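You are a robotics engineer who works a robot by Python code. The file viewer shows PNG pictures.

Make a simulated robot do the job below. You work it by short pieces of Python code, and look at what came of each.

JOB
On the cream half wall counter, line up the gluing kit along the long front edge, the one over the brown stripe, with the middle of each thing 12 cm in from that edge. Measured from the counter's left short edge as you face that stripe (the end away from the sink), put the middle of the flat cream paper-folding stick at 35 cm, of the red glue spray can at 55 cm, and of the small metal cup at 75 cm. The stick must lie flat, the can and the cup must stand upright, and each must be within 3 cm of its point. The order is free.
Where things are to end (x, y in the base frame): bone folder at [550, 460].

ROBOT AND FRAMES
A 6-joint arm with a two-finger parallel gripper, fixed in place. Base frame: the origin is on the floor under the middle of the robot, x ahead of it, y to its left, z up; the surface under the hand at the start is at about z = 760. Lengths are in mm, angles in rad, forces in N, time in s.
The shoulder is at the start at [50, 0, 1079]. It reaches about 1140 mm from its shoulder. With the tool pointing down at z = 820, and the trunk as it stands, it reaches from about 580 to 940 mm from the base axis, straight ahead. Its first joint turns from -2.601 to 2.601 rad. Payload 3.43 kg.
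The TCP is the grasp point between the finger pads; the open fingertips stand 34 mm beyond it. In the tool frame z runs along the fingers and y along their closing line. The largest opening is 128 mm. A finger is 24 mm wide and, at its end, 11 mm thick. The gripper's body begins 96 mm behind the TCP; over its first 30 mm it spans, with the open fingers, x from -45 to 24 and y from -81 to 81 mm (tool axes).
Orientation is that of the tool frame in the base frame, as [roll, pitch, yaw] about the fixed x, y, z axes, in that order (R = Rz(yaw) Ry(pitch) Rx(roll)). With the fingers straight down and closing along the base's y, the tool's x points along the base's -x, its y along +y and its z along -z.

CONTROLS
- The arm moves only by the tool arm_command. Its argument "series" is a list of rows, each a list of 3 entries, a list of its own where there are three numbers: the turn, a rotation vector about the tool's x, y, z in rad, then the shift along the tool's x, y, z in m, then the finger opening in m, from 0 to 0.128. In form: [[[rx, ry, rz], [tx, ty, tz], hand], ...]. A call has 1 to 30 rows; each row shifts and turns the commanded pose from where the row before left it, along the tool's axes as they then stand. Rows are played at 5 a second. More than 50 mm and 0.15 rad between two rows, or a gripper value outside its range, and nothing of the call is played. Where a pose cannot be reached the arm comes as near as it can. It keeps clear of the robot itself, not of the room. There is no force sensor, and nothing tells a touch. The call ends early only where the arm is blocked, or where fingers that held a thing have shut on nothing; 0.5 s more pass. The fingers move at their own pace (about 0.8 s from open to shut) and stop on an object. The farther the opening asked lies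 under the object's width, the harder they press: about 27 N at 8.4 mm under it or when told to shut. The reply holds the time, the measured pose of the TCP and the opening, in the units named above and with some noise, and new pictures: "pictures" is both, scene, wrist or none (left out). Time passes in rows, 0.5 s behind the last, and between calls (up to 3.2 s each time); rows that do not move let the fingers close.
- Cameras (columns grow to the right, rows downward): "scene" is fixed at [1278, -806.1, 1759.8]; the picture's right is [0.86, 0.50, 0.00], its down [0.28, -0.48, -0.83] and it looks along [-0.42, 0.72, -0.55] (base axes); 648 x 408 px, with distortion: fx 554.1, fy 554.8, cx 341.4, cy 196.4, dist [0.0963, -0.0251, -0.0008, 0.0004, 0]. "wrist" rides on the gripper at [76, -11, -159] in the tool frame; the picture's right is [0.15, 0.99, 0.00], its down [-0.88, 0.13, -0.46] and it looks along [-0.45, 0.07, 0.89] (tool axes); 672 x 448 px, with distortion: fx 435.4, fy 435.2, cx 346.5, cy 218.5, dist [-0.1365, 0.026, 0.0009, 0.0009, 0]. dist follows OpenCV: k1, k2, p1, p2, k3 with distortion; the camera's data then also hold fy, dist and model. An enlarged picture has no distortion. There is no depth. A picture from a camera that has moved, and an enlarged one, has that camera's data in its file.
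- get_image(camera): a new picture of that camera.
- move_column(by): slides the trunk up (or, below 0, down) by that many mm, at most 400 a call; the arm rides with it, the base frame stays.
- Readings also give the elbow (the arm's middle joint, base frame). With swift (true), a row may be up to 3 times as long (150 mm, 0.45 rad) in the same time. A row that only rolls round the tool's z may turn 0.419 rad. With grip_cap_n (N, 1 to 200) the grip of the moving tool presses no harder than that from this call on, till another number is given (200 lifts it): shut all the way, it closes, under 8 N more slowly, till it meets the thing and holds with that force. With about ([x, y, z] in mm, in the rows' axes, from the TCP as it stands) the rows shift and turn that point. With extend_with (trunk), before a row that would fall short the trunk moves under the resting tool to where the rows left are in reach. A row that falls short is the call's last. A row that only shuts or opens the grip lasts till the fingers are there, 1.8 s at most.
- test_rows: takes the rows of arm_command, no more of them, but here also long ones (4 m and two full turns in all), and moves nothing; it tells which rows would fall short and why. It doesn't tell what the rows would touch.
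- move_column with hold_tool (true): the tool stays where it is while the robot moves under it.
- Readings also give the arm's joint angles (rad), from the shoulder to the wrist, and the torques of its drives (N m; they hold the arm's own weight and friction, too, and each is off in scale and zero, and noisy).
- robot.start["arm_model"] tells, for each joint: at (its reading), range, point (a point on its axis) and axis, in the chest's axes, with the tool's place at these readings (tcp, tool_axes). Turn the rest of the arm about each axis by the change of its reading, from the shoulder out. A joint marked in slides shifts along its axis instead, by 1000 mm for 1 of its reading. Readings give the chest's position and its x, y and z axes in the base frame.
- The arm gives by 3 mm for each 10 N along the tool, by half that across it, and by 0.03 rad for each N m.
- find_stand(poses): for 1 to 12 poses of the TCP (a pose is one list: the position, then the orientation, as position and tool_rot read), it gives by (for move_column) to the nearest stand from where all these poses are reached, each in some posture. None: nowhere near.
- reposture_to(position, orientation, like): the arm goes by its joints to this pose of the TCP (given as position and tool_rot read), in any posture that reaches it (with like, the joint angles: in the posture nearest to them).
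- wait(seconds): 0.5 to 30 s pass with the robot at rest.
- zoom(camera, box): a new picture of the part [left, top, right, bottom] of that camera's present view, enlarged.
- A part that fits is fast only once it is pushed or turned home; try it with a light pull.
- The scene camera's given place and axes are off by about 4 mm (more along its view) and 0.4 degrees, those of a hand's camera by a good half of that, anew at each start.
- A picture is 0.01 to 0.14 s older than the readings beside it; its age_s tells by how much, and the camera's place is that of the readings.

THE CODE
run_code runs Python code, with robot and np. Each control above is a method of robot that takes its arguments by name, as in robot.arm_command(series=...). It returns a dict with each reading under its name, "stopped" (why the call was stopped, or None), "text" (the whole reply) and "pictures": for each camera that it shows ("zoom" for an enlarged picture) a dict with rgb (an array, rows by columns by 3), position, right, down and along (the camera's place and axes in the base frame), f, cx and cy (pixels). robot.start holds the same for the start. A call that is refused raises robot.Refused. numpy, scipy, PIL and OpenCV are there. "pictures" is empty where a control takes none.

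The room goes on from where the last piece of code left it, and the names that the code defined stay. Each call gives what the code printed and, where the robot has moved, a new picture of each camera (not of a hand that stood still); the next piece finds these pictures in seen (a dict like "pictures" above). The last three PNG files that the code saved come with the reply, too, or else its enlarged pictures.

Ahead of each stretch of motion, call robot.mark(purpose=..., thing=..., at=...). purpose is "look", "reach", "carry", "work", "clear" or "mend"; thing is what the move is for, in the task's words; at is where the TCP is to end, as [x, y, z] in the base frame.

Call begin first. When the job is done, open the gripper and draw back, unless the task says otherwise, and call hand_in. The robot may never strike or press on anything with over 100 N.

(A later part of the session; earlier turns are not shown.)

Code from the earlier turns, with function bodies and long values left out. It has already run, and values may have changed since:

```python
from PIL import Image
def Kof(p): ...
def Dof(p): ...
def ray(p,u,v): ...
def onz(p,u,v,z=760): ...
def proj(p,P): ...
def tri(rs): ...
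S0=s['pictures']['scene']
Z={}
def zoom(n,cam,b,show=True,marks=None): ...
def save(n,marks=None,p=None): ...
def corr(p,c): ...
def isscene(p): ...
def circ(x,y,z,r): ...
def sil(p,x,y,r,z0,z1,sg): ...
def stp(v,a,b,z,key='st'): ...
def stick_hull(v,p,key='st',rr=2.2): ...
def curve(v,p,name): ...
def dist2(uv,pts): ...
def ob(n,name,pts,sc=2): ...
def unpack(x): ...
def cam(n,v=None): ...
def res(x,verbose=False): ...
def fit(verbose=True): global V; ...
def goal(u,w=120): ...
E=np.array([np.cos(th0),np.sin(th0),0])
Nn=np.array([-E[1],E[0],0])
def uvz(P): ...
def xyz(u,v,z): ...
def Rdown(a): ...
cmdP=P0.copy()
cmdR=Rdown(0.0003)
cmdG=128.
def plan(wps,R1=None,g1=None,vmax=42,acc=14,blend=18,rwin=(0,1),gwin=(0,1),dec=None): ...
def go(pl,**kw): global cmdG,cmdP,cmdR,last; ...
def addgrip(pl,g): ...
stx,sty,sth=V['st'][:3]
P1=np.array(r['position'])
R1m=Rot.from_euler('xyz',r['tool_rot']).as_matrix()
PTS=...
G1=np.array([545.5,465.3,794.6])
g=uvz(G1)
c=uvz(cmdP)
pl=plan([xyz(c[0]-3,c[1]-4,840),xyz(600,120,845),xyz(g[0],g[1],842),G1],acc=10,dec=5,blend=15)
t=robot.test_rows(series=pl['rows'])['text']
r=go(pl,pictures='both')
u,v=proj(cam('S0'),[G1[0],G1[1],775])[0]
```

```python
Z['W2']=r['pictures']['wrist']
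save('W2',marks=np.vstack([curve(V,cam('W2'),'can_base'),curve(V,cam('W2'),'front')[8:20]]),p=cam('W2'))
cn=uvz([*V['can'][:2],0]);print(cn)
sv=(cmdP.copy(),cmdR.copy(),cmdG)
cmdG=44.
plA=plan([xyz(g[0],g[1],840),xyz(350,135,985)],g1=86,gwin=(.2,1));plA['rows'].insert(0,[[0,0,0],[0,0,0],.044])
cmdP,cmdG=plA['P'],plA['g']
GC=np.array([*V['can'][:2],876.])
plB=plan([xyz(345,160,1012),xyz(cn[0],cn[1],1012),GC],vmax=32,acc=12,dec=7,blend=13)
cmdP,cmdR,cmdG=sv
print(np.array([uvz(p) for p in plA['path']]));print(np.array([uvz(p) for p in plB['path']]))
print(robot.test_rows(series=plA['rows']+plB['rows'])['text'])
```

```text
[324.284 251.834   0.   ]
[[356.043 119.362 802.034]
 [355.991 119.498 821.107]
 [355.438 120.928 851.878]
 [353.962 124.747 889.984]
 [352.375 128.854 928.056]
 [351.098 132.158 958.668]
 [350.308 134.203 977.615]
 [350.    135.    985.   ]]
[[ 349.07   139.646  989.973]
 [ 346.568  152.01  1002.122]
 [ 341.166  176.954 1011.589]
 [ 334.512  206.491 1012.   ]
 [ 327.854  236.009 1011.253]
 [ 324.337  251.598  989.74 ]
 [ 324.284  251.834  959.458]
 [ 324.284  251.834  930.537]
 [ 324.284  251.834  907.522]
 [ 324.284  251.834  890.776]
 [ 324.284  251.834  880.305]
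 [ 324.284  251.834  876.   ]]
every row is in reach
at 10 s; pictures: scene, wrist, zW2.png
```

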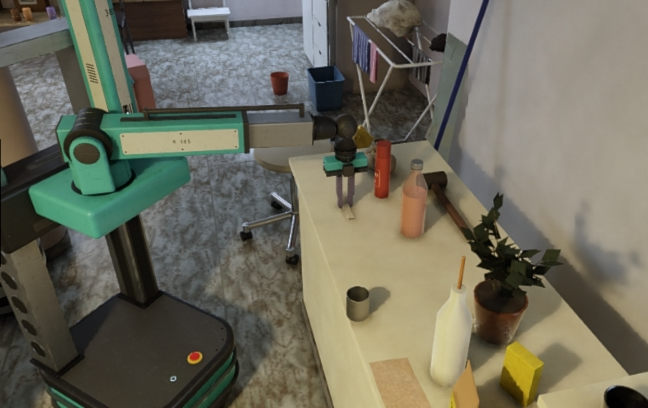

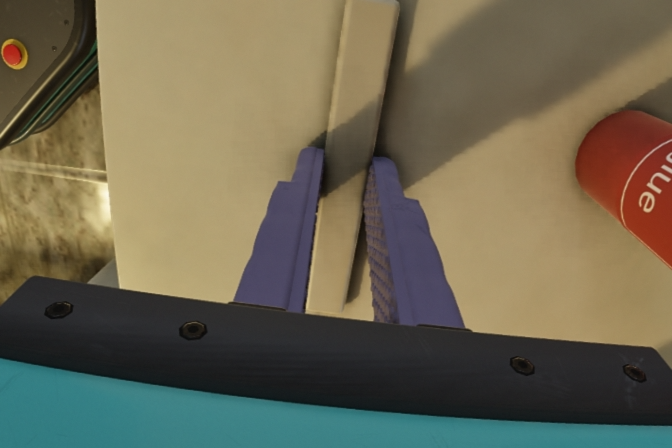

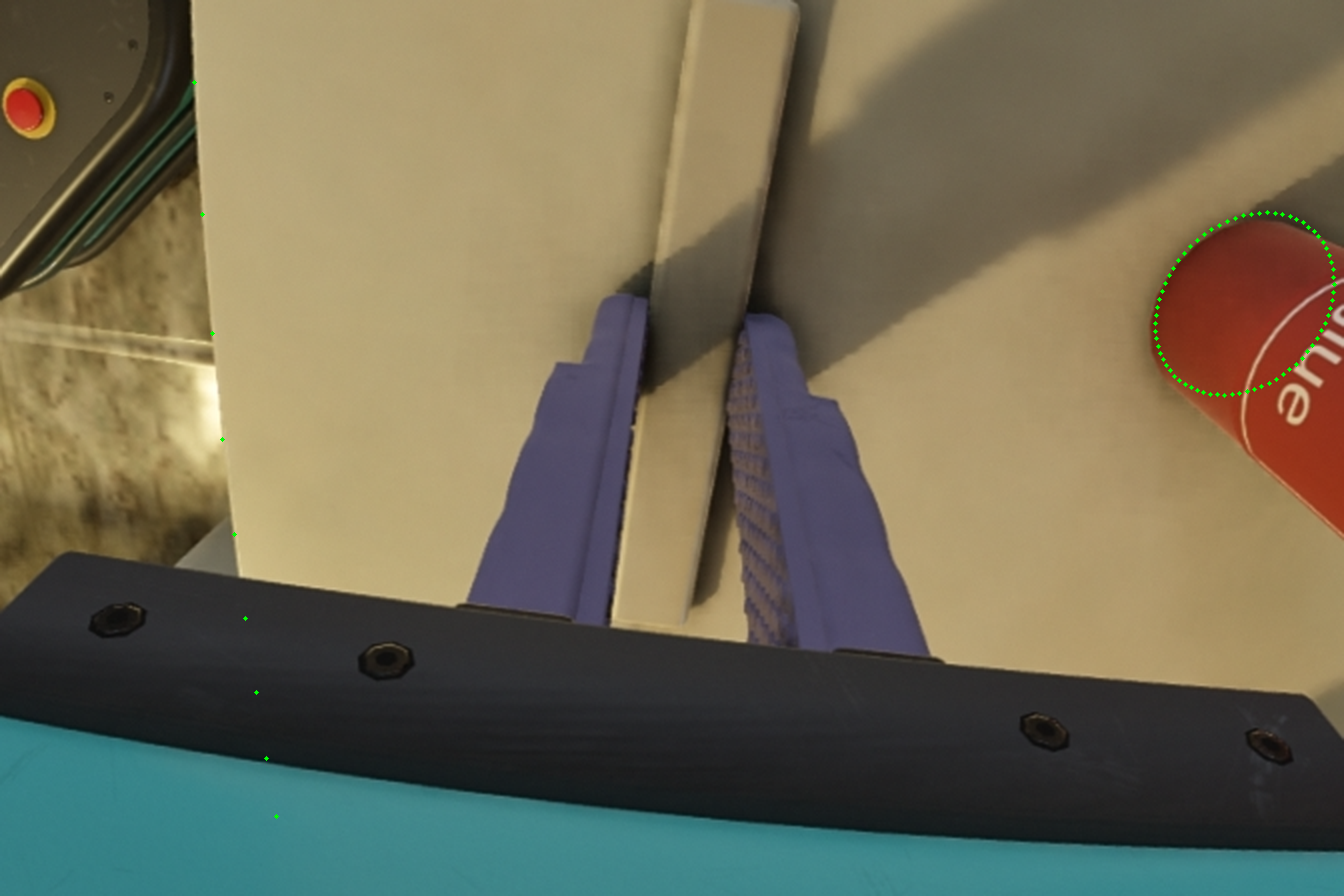

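```python
robot.mark(purpose='clear',thing='flat cream paper-folding stick',at=plA['P'].tolist())
r=go(plA,pictures='wrist');Z['W3']=r['pictures']['wrist']
assert r['stopped'] is None and r['grip_width']>80 and np.linalg.norm(np.array(r['position'])-cmdP)<5
GC=GC+E*1.0
plB=addgrip(plan([xyz(345,160,1012),xyz(cn[0]+1,cn[1],1012),GC],vmax=32,acc=12,dec=7,blend=13),0)
robot.mark(purpose='reach',thing='red glue spray can',at=GC.tolist())
r=go(plB,pictures='both',grip_cap_n=25)
save('W3')
zoom('p','scene',[335,110,430,225]);
```

```text
t: 12.8
position: [552.0, 478.4, 984.8]
tool_rot: [-3.139, -0.004, 2.357]
grip_width: 87.1
joint angles: [-0.761, 1.787, 0.0, 0.192, 0.003, -1.791, 1.548]
joint torques: [1.0, 20.97, -3.31, 6.68, 0.25, 0.05, 0.2]
elbow: [483.1, 414.1, 1210.1]
joints allow a turn about the tool's z of: [1.396, -4.538]
trunk travel left (down, up): [-554.0, 156.0]
chest position: [-0.3, 0.6, 1079.0]
chest axes: [[1.0, 0.0002, 0.0001], [-0.0002, 1.0, 0.0], [-0.0001, 0.0, 1.0]]
stopped None cmd [552.305 480.635 985.   ] err [-0.305 -2.235 -0.2  ]
t: 17.0
position: [615.8, 580.2, 878.0]
tool_rot: [3.141, 0.001, 2.357]
grip_width: 46.4
joint angles: [-0.798, 1.625, 0.0, 0.291, 0.0, -1.623, 1.583]
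joint torques: [0.79, 24.38, -3.14, 1.14, 0.3, -0.06, 0.25]
elbow: [545.1, 506.8, 1116.5]
joints allow a turn about the tool's z of: [1.396, -4.538]
trunk travel left (down, up): [-554.0, 156.0]
chest position: [-0.3, 0.6, 1079.0]
chest axes: [[1.0, 0.0001, 0.0001], [-0.0001, 1.0, 0.0], [-0.0001, 0.0, 1.0]]
stopped None cmd [617.544 580.66  876.   ] err [-1.744 -0.46   2.   ]
at 17 s; pictures: scene, wrist, zW3.png, zp.png
```

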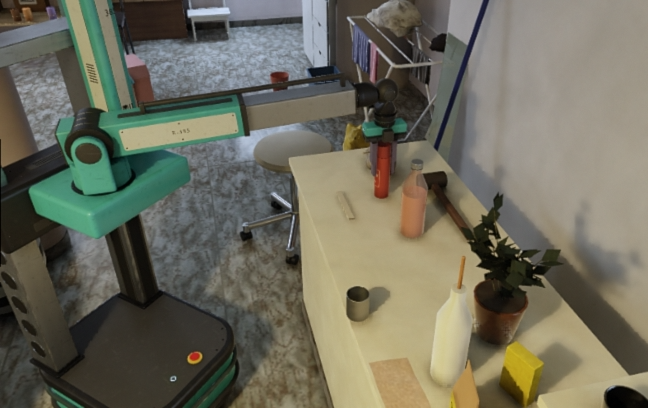

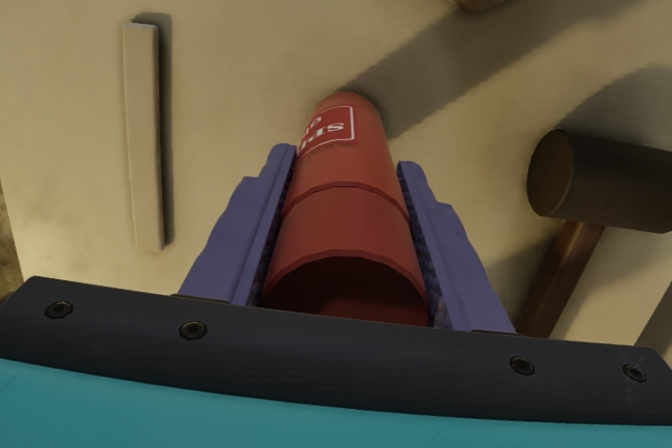

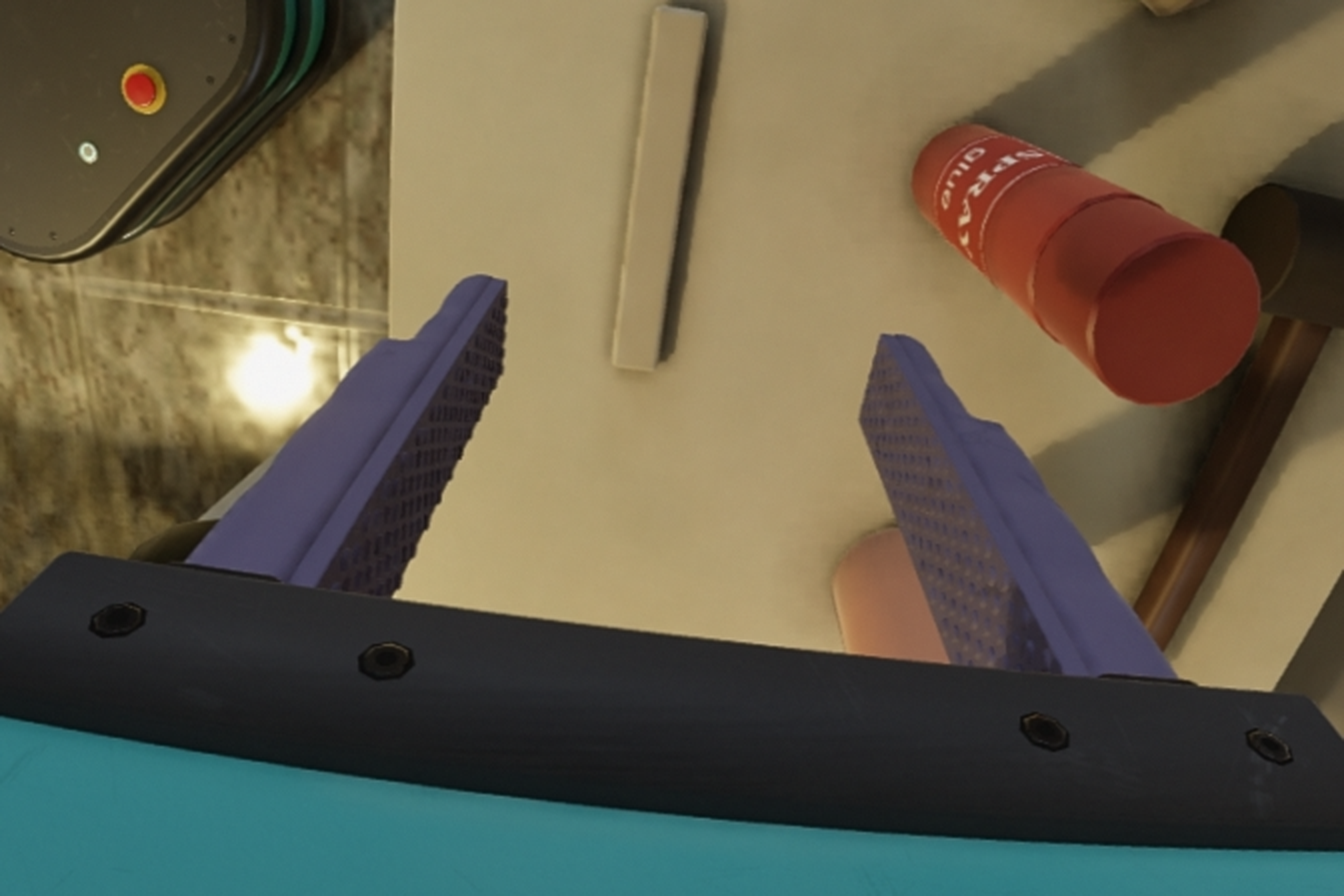

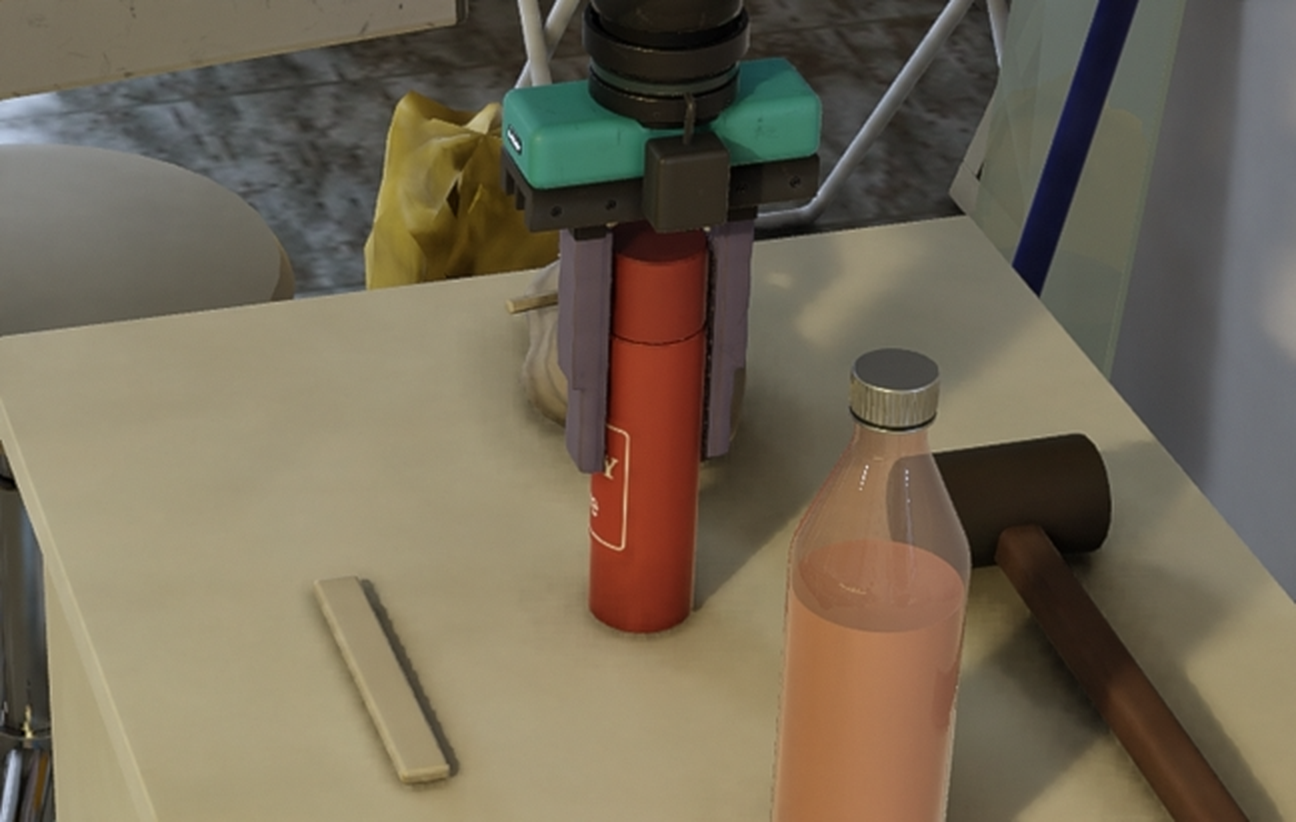

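```python
Z['W4']=r['pictures']['wrist']
c=uvz(cmdP);G2=xyz(553,120.5,877.3)
pl=plan([xyz(c[0]+2,c[1]-2,922),xyz(440,160,926),xyz(553,120.5,922),G2],vmax=36,acc=9,dec=4,blend=14)
print(np.array([uvz(p) for p in pl['path']]))
t=robot.test_rows(series=pl['rows'])['text'];print(t)
assert 'every row' in t
robot.mark(purpose='carry',thing='red glue spray can',at=G2.tolist())
r=go(pl,pictures='both');Z['W5']=r['pictures']['wrist']
u,v=proj(cam('S0'),[G2[0],G2[1],800])[0]
zoom('q','scene',[int(u-35),int(v-35),int(u+35),int(v+35)],show=False)
save('q',marks=circ(*r['position'][:2],V['tz'][0],23.7)[::4],p=cam('q'))
```

```text
[[325.532 251.587 881.573]
 [326.258 250.886 895.493]
 [331.337 246.654 916.472]
 [354.442 228.189 922.934]
 [381.754 206.421 923.933]
 [409.07  184.655 924.902]
 [437.097 163.853 925.653]
 [467.074 150.573 925.036]
 [494.508 140.946 924.071]
 [518.398 132.595 923.206]
 [538.644 125.518 921.341]
 [550.972 121.209 910.675]
 [552.801 120.57  896.838]
 [552.976 120.508 886.592]
 [552.996 120.501 880.114]
 [553.    120.5   877.3  ]]
every row is in reach
t: 20.5
position: [685.2, 326.5, 876.3]
tool_rot: [3.14, 0.001, 2.357]
grip_width: 46.4
joint angles: [-0.473, 1.634, 0.0, 0.194, 0.0, -1.63, 1.26]
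joint torques: [0.84, 23.22, -3.5, 1.43, 0.21, 0.11, 0.22]
elbow: [594.8, 280.5, 1117.4]
joints allow a turn about the tool's z of: [1.745, -4.189]
trunk travel left (down, up): [-554.0, 156.0]
chest position: [-0.1, 0.7, 1079.0]
chest axes: [[1.0, 0.0001, -0.0001], [-0.0001, 1.0, -0.0001], [0.0001, 0.0001, 1.0]]
stopped None cmd [685.438 326.704 877.3  ] err [-0.238 -0.204 -1.   ]
at 21 s; pictures: scene, wrist, zq.png
```

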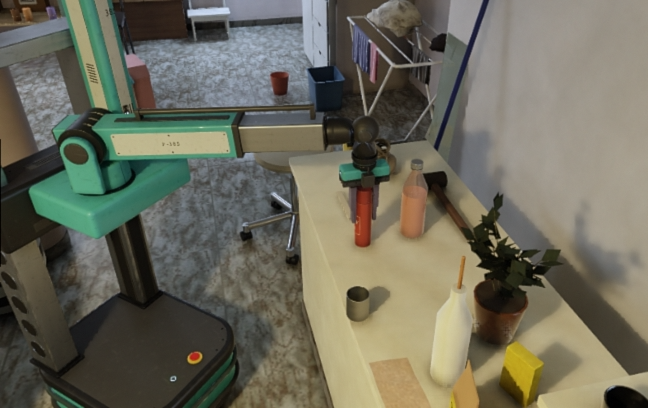

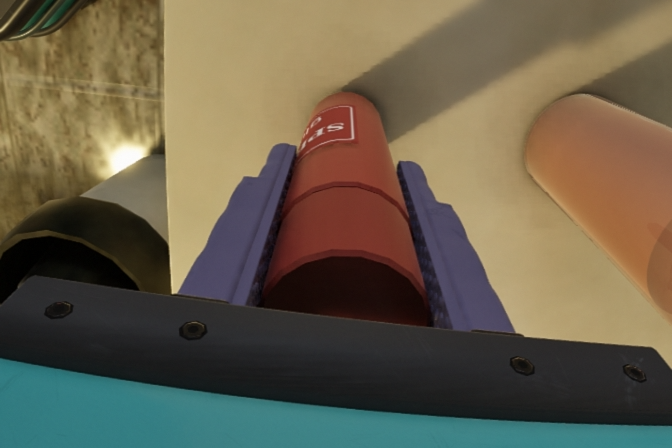

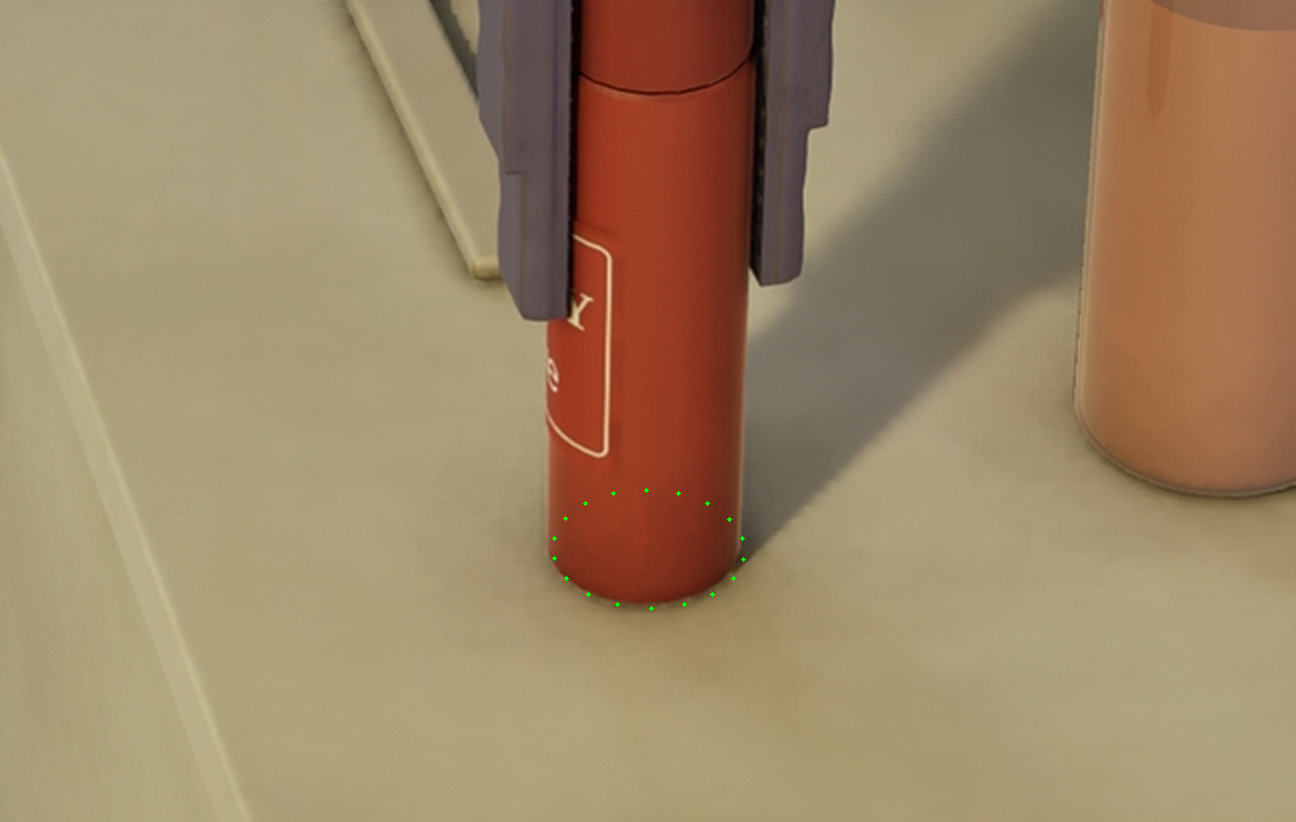

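```python
cu=uvz([*V['cup'][:2],0]);print(cu)
sv=(cmdP.copy(),cmdR.copy(),cmdG)
cmdG=90.
plA=plan([xyz(570,120.5,905),xyz(625,120,922)],acc=12,blend=12);plA['rows'].insert(0,[[0,0,0],[0,0,0],.090])
cmdP=plA['P']
plB=plan([xyz(cu[0]-12,cu[1]+5,905),xyz(cu[0],cu[1],872)],acc=13,dec=9,blend=14)
cmdP,cmdR,cmdG=sv
t=robot.test_rows(series=plA['rows']+plB['rows'])['text'];print(t);assert 'every row' in t
robot.mark(purpose='clear',thing='red glue spray can',at=plA['P'].tolist())
r=go(plA)
assert r['stopped'] is None and r['grip_width']>85
robot.mark(purpose='reach',thing='small metal cup',at=[float(V['cup'][0]),float(V['cup'][1]),806.])
r=go(plB,pictures='both');Z['W6']=r['pictures']['wrist']
save('W6',marks=np.vstack([curve(V,cam('W6'),'cup_top')[::3],curve(V,cam('W6'),'cup_base')[::3]]),p=cam('W6'))
```

```text
[820.245  26.92    0.   ]
every row is in reach
t: 22.8
position: [735.7, 274.3, 921.8]
tool_rot: [3.14, 0.001, 2.357]
grip_width: 89.7
joint angles: [-0.379, 1.691, 0.0, 0.223, 0.002, -1.689, 1.164]
joint torques: [1.1, 22.74, -3.55, 3.52, 0.12, -0.04, 0.22]
elbow: [643.3, 238.0, 1156.3]
joints allow a turn about the tool's z of: [1.745, -4.189]
trunk travel left (down, up): [-554.0, 156.0]
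chest position: [-0.3, 0.6, 1079.0]
chest axes: [[1.0, 0.0001, 0.0], [-0.0001, 1.0, 0.0], [0.0, 0.0, 1.0]]
stopped None cmd [735.944 275.387 922.   ] err [-0.244 -1.087 -0.2  ]
t: 25.2
position: [806.8, 69.5, 872.1]
tool_rot: [3.14, 0.001, 2.357]
grip_width: 89.7
joint angles: [-0.093, 1.623, 0.0, 0.241, 0.002, -1.621, 0.878]
joint torques: [0.7, 23.26, -3.66, 0.81, 0.13, 0.05, 0.15]
elbow: [707.1, 62.0, 1113.2]
joints allow a turn about the tool's z of: [2.094, -3.84]
trunk travel left (down, up): [-554.0, 156.0]
chest position: [-0.2, 0.6, 1079.0]
chest axes: [[1.0, 0.0, 0.0], [0.0, 1.0, 0.0], [0.0, 0.0, 1.0]]
stopped None cmd [807.978  71.437 872.   ] err [-1.178 -1.937  0.1  ]
at 25 s; pictures: scene, wrist, zW6.png
```

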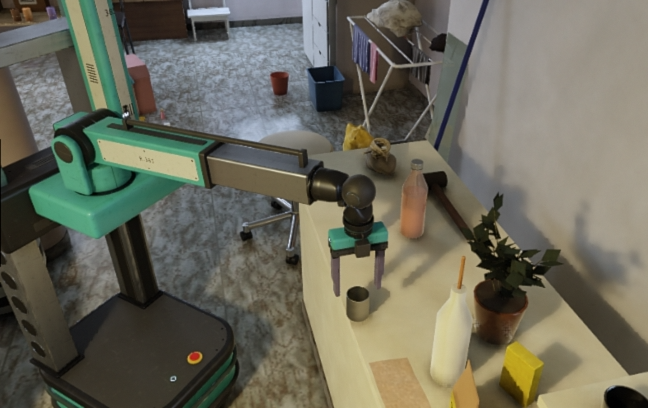

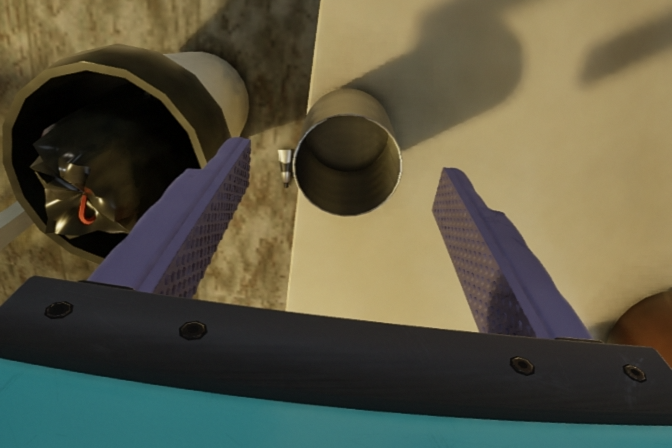

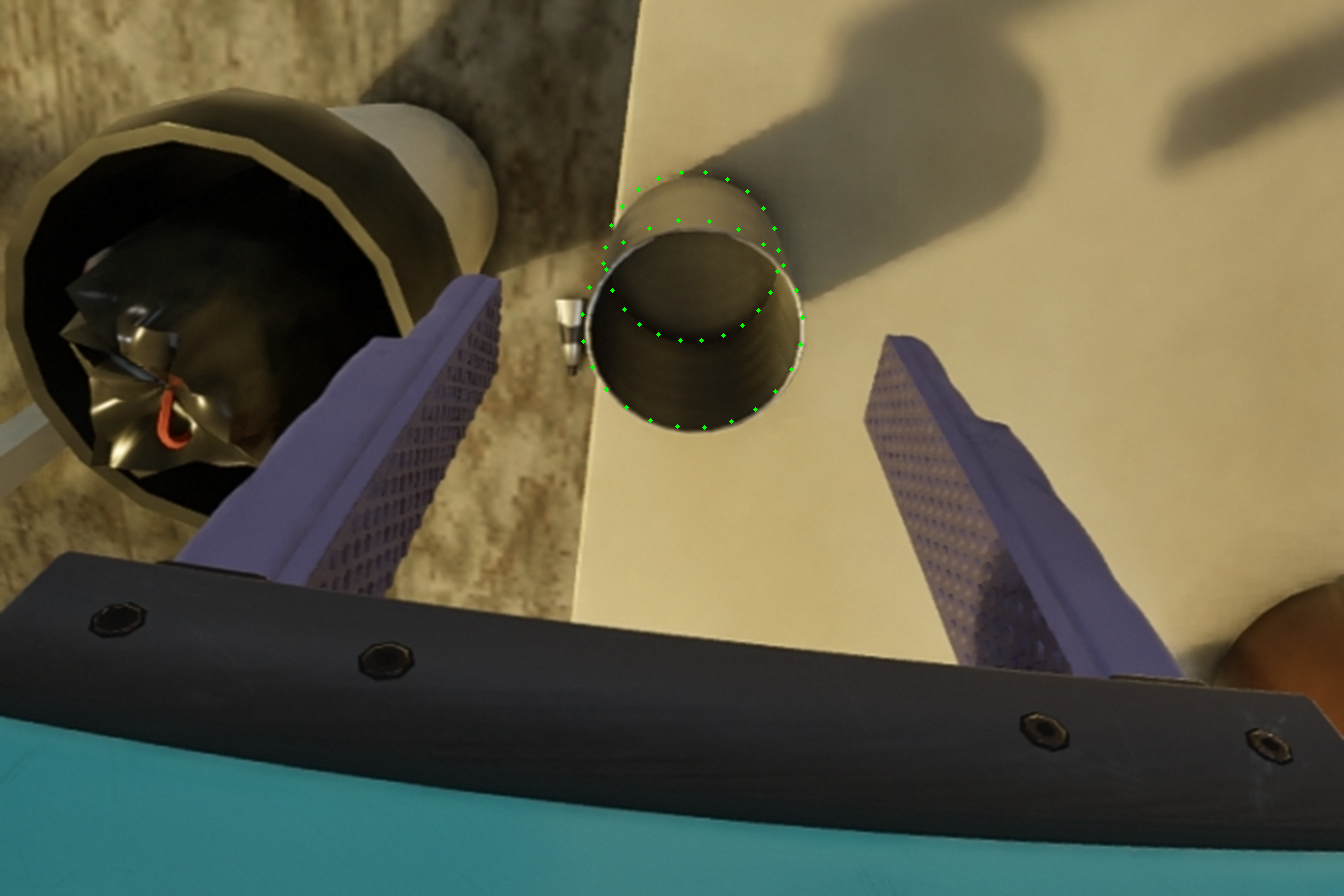

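```python
pl=addgrip(plan([xyz(cu[0]+1.3,cu[1]+2.3,806)],acc=12,dec=7),0)
r=go(pl,pictures='both',grip_cap_n=15);Z['W7']=r['pictures']['wrist'];Pcup=np.array(r['position'])
zoom('r','scene',[320,260,400,335]);
```

```text
t: 28.7
position: [810.5, 70.7, 805.9]
tool_rot: [3.14, 0.002, 2.357]
grip_width: 54.7
joint angles: [-0.093, 1.536, 0.0, 0.243, 0.0, -1.532, 0.88]
joint torques: [1.03, 22.68, -3.39, -1.58, 0.2, -0.04, 0.18]
elbow: [707.7, 62.4, 1053.9]
joints allow a turn about the tool's z of: [2.094, -3.84]
trunk travel left (down, up): [-554.0, 156.0]
chest position: [-0.3, 0.6, 1079.0]
chest axes: [[1.0, 0.0, 0.0001], [0.0, 1.0, 0.0], [-0.0001, 0.0, 1.0]]
stopped None cmd [810.524  72.141 806.   ] err [-0.024 -1.441 -0.1  ]
at 29 s; pictures: scene, wrist, zr.png
```

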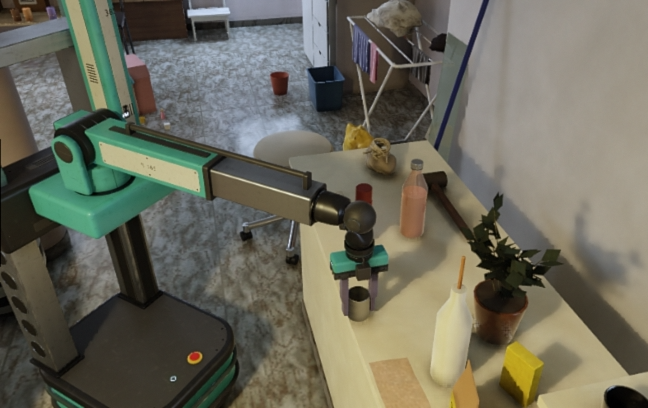

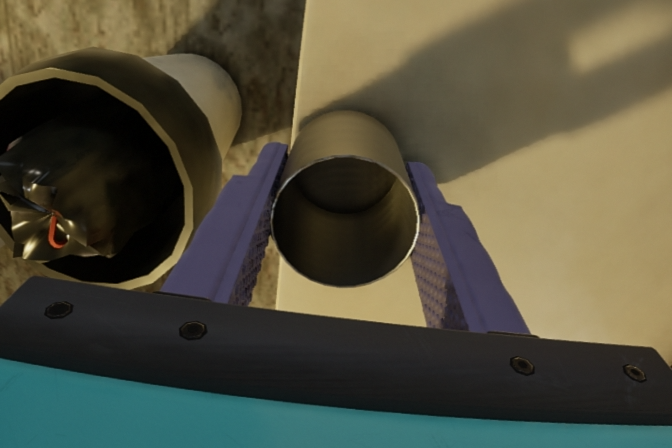

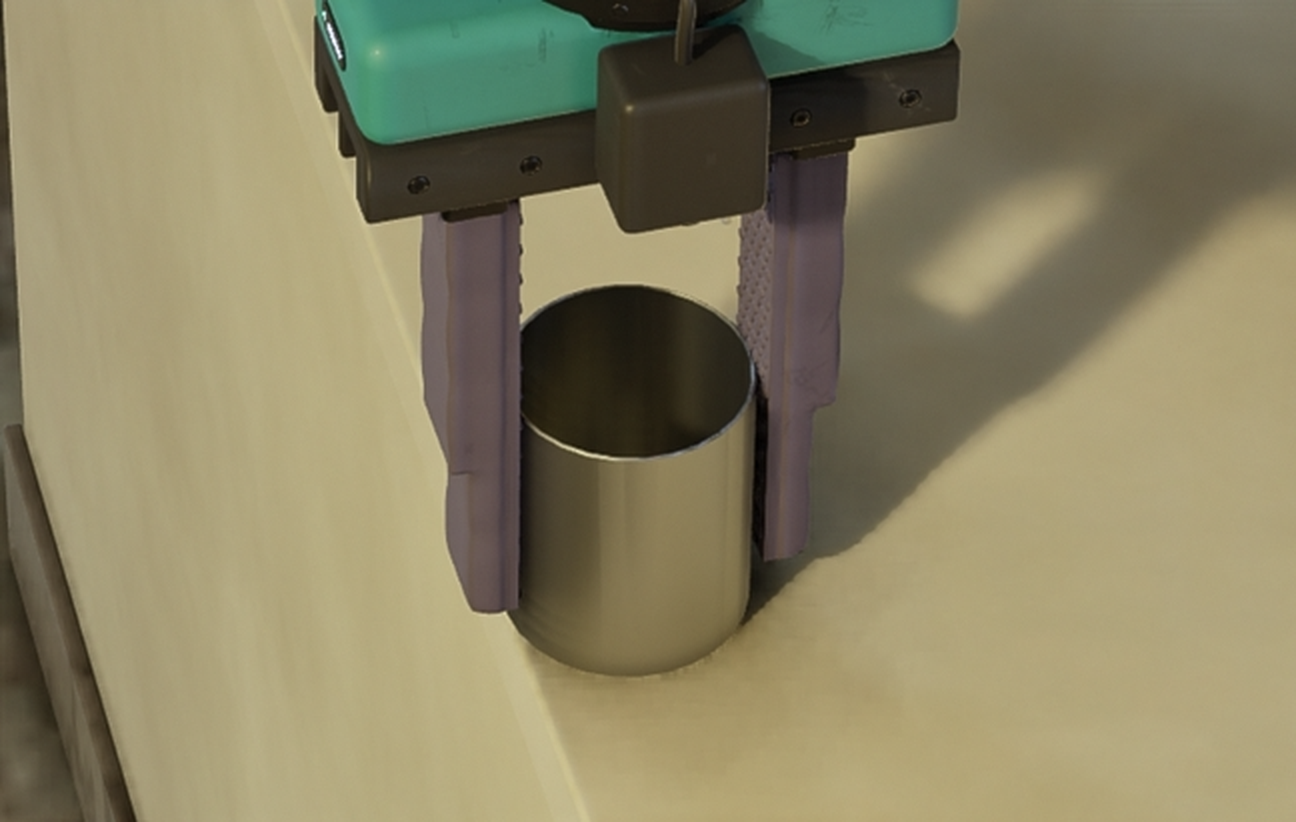

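```python
c=uvz(cmdP);G3=xyz(752,121,805.6)
pl=plan([xyz(c[0]-2,c[1]+3,840),xyz(753,120,840),G3],vmax=30,acc=9,dec=4,blend=11)
t=robot.test_rows(series=pl['rows'])['text'];print(t);assert 'every row' in t
robot.mark(purpose='carry',thing='small metal cup',at=G3.tolist())
r=go(pl,pictures='both');Z['W8']=r['pictures']['wrist']
u,v=proj(cam('S0'),[G3[0],G3[1],790])[0]
zoom('s','scene',[int(u-35),int(v-35),int(u+35),int(v+35)],show=False)
save('s',marks=circ(*r['position'][:2],V['tz'][0],27.9)[::4],p=cam('s'))
```

```text
every row is in reach
t: 31.4
position: [824.8, 185.4, 806.9]
tool_rot: [3.14, 0.002, 2.357]
grip_width: 54.7
joint angles: [-0.234, 1.538, 0.0, 0.278, 0.0, -1.534, 1.019]
joint torques: [0.87, 24.31, -3.36, -1.2, 0.16, 0.01, 0.19]
elbow: [726.2, 162.6, 1054.3]
joints allow a turn about the tool's z of: [1.92, -4.014]
trunk travel left (down, up): [-554.0, 156.0]
chest position: [-0.2, 0.6, 1079.0]
chest axes: [[1.0, 0.0, 0.0], [0.0, 1.0, 0.0], [0.0, 0.0, 1.0]]
stopped None cmd [826.362 186.199 805.6  ] err [-1.562 -0.799  1.3  ]
at 31 s; pictures: scene, wrist, zs.png
```

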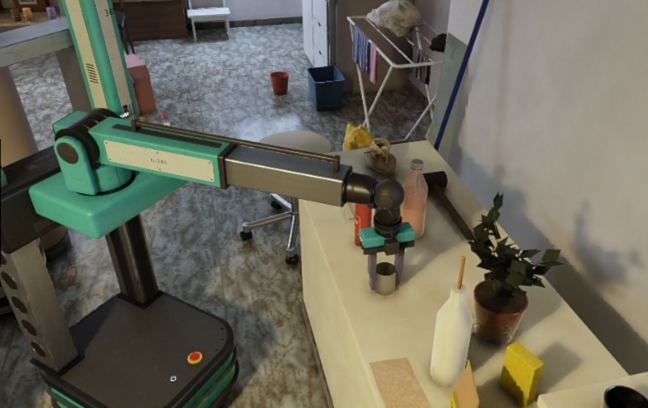

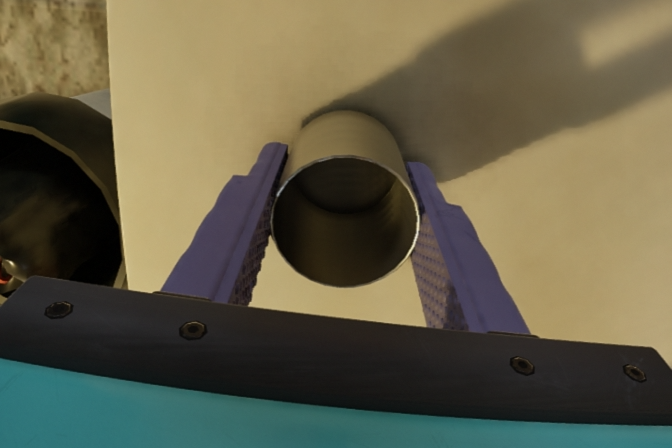

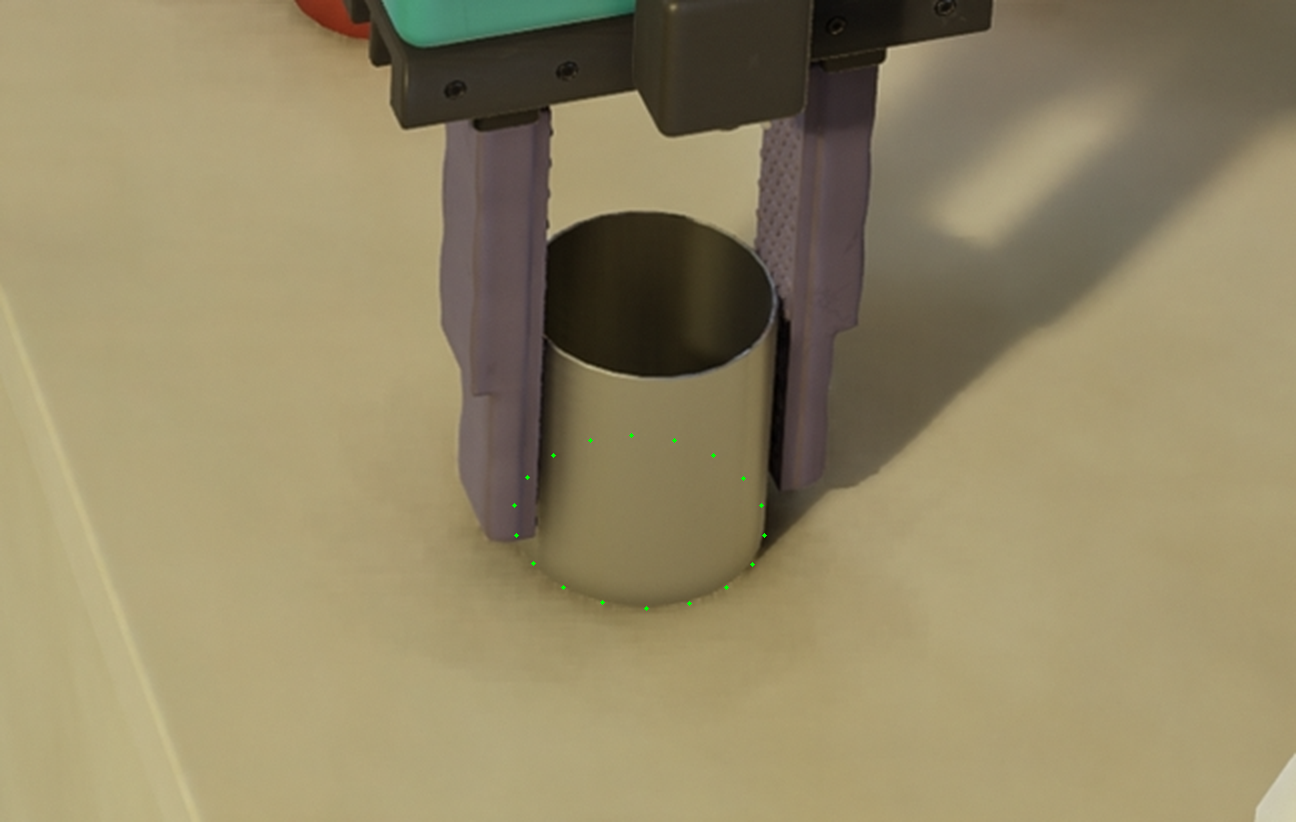

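```python
F=xyz(745,-70,1020)
print(proj(cam('S0'),[F+Nn*80+[0,0,-34],F+Nn*80+[0,0,130],xyz(276,109,760),xyz(436,109,760)]))
sv=cmdG;cmdG=90.
pl=plan([xyz(752,121,900),F],g1=128,gwin=(.2,.8),acc=12,blend=18);pl['rows'].insert(0,[[0,0,0],[0,0,0],.090]);cmdG=sv
t=robot.test_rows(series=pl['rows'])['text'];print(t);assert 'every row' in t
robot.mark(purpose='clear',thing='small metal cup',at=F.tolist())
r=go(pl,pictures='both');Z['S9']=r['pictures']['scene']
tz=V['tz'][0]
V['st2']=np.array([546.1-.9,465.0+1.1,sth])
zoom('t','scene',[310,175,440,305],show=False)
mk=np.vstack([stick_hull(V,cam('t'),'st2'),circ(*goal(550),tz,23.7)[::6],circ(*goal(550),tz+189.4,22.6)[::6],circ(*goal(750),tz,27.9)[::6],circ(*goal(750),tz+65,27.9)[::6]])
save('t',marks=mk,p=cam('t'))
a=S0['rgb'][110:,270:];b=Z['S9']['rgb'][110:,270:]
Image.fromarray(np.hstack([a,b])).resize((a.shape[1]*4,a.shape[0]*2),Image.LANCZOS).save('cmp.png')
```

```text
[[343.076 222.636]
 [343.013 162.334]
 [335.991 192.664]
 [348.682 220.026]]
every row is in reach
t: 34.7
position: [686.8, 55.4, 1019.3]
tool_rot: [-3.14, 0.002, 2.356]
grip_width: 128.0
joint angles: [-0.087, 1.855, 0.0, 0.145, -0.003, -1.855, 0.873]
joint torques: [0.61, 19.67, -3.62, 9.69, 0.12, -0.14, 0.22]
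elbow: [590.0, 48.0, 1237.5]
joints allow a turn about the tool's z of: [2.094, 0.0]
trunk travel left (down, up): [-554.0, 156.0]
chest position: [-0.2, 0.6, 1079.0]
chest axes: [[1.0, 0.0, 0.0], [0.0, 1.0, 0.0], [0.0, 0.0, 1.0]]
stopped None cmd [ 686.223   56.234 1020.   ] err [ 0.577 -0.834 -0.7  ]
at 35 s; pictures: scene, wrist, zt.png, cmp.png
```

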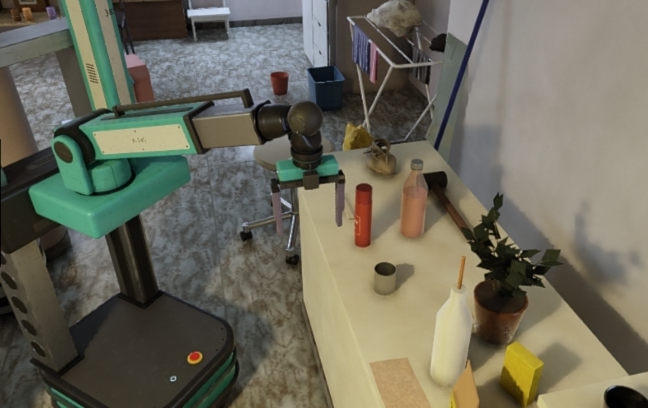

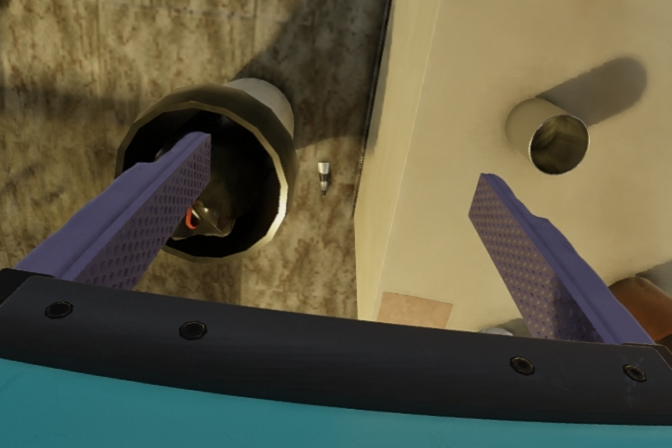

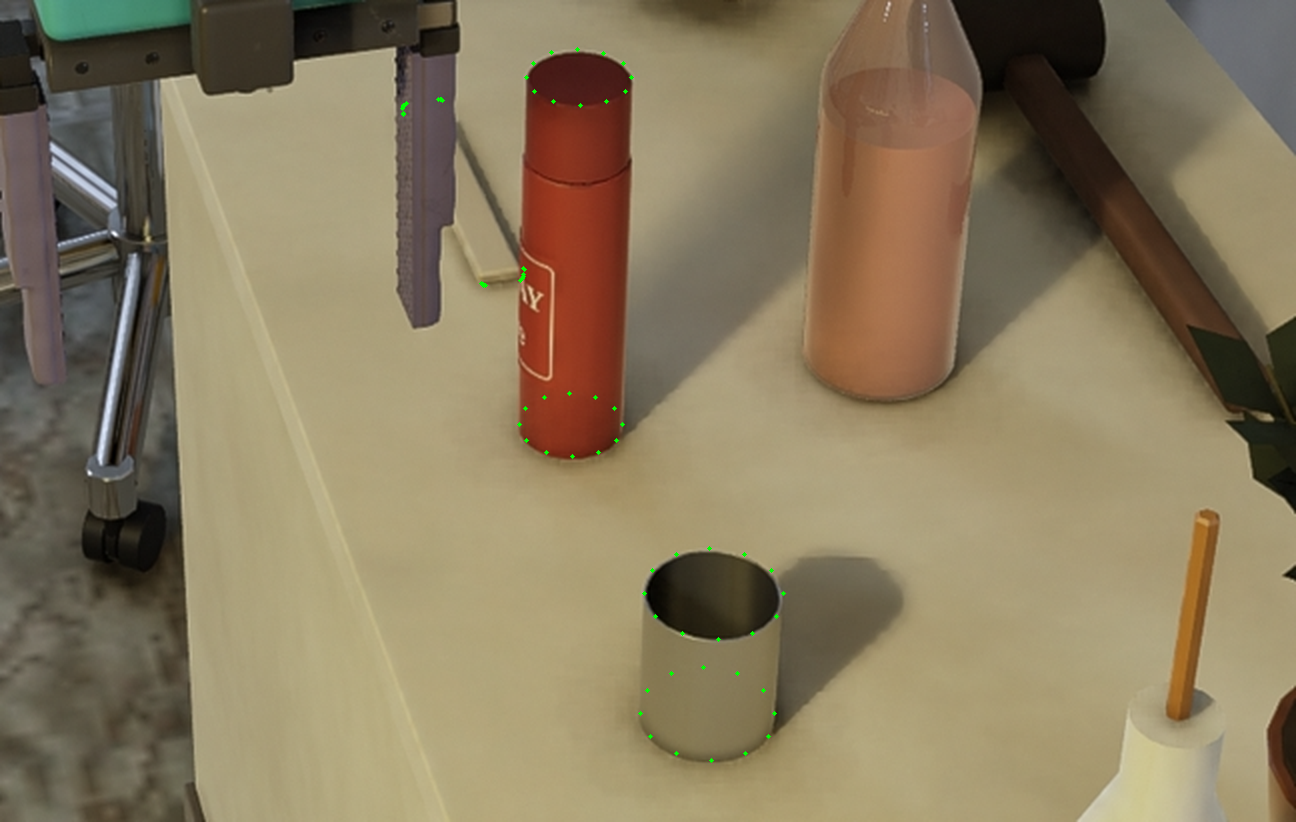

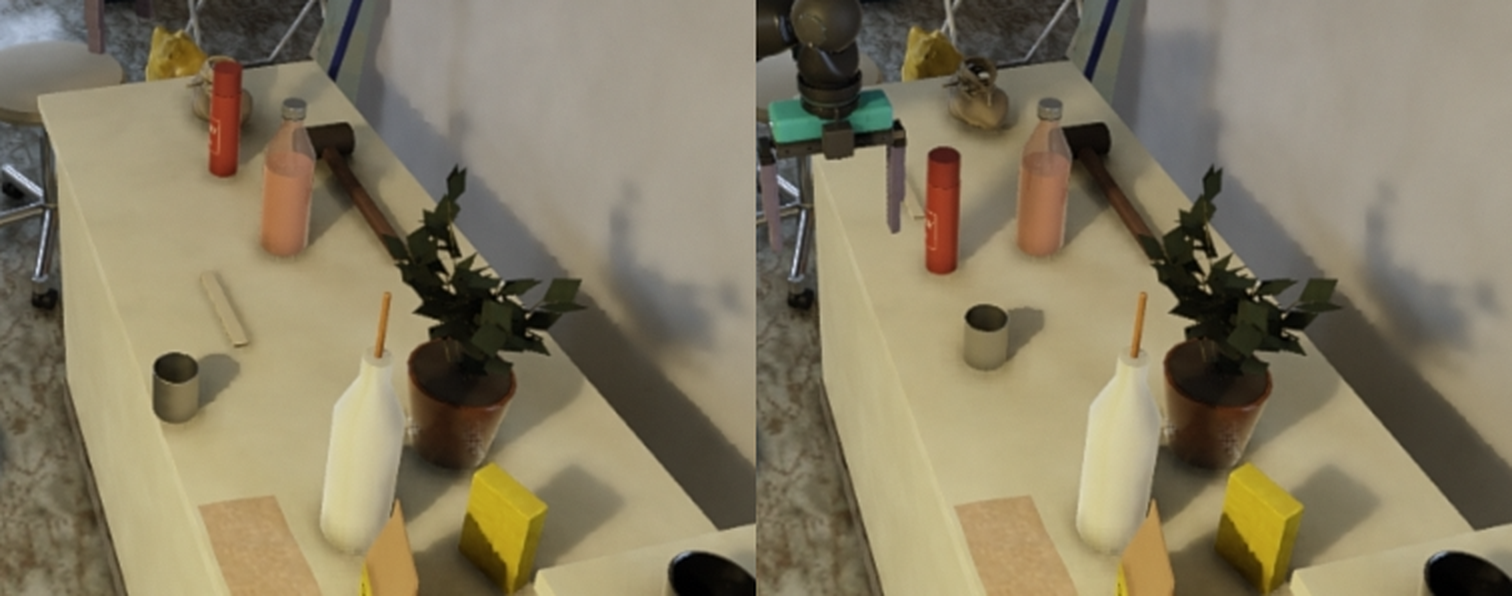

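Request:
hand_in()

```text
Handed in.
```

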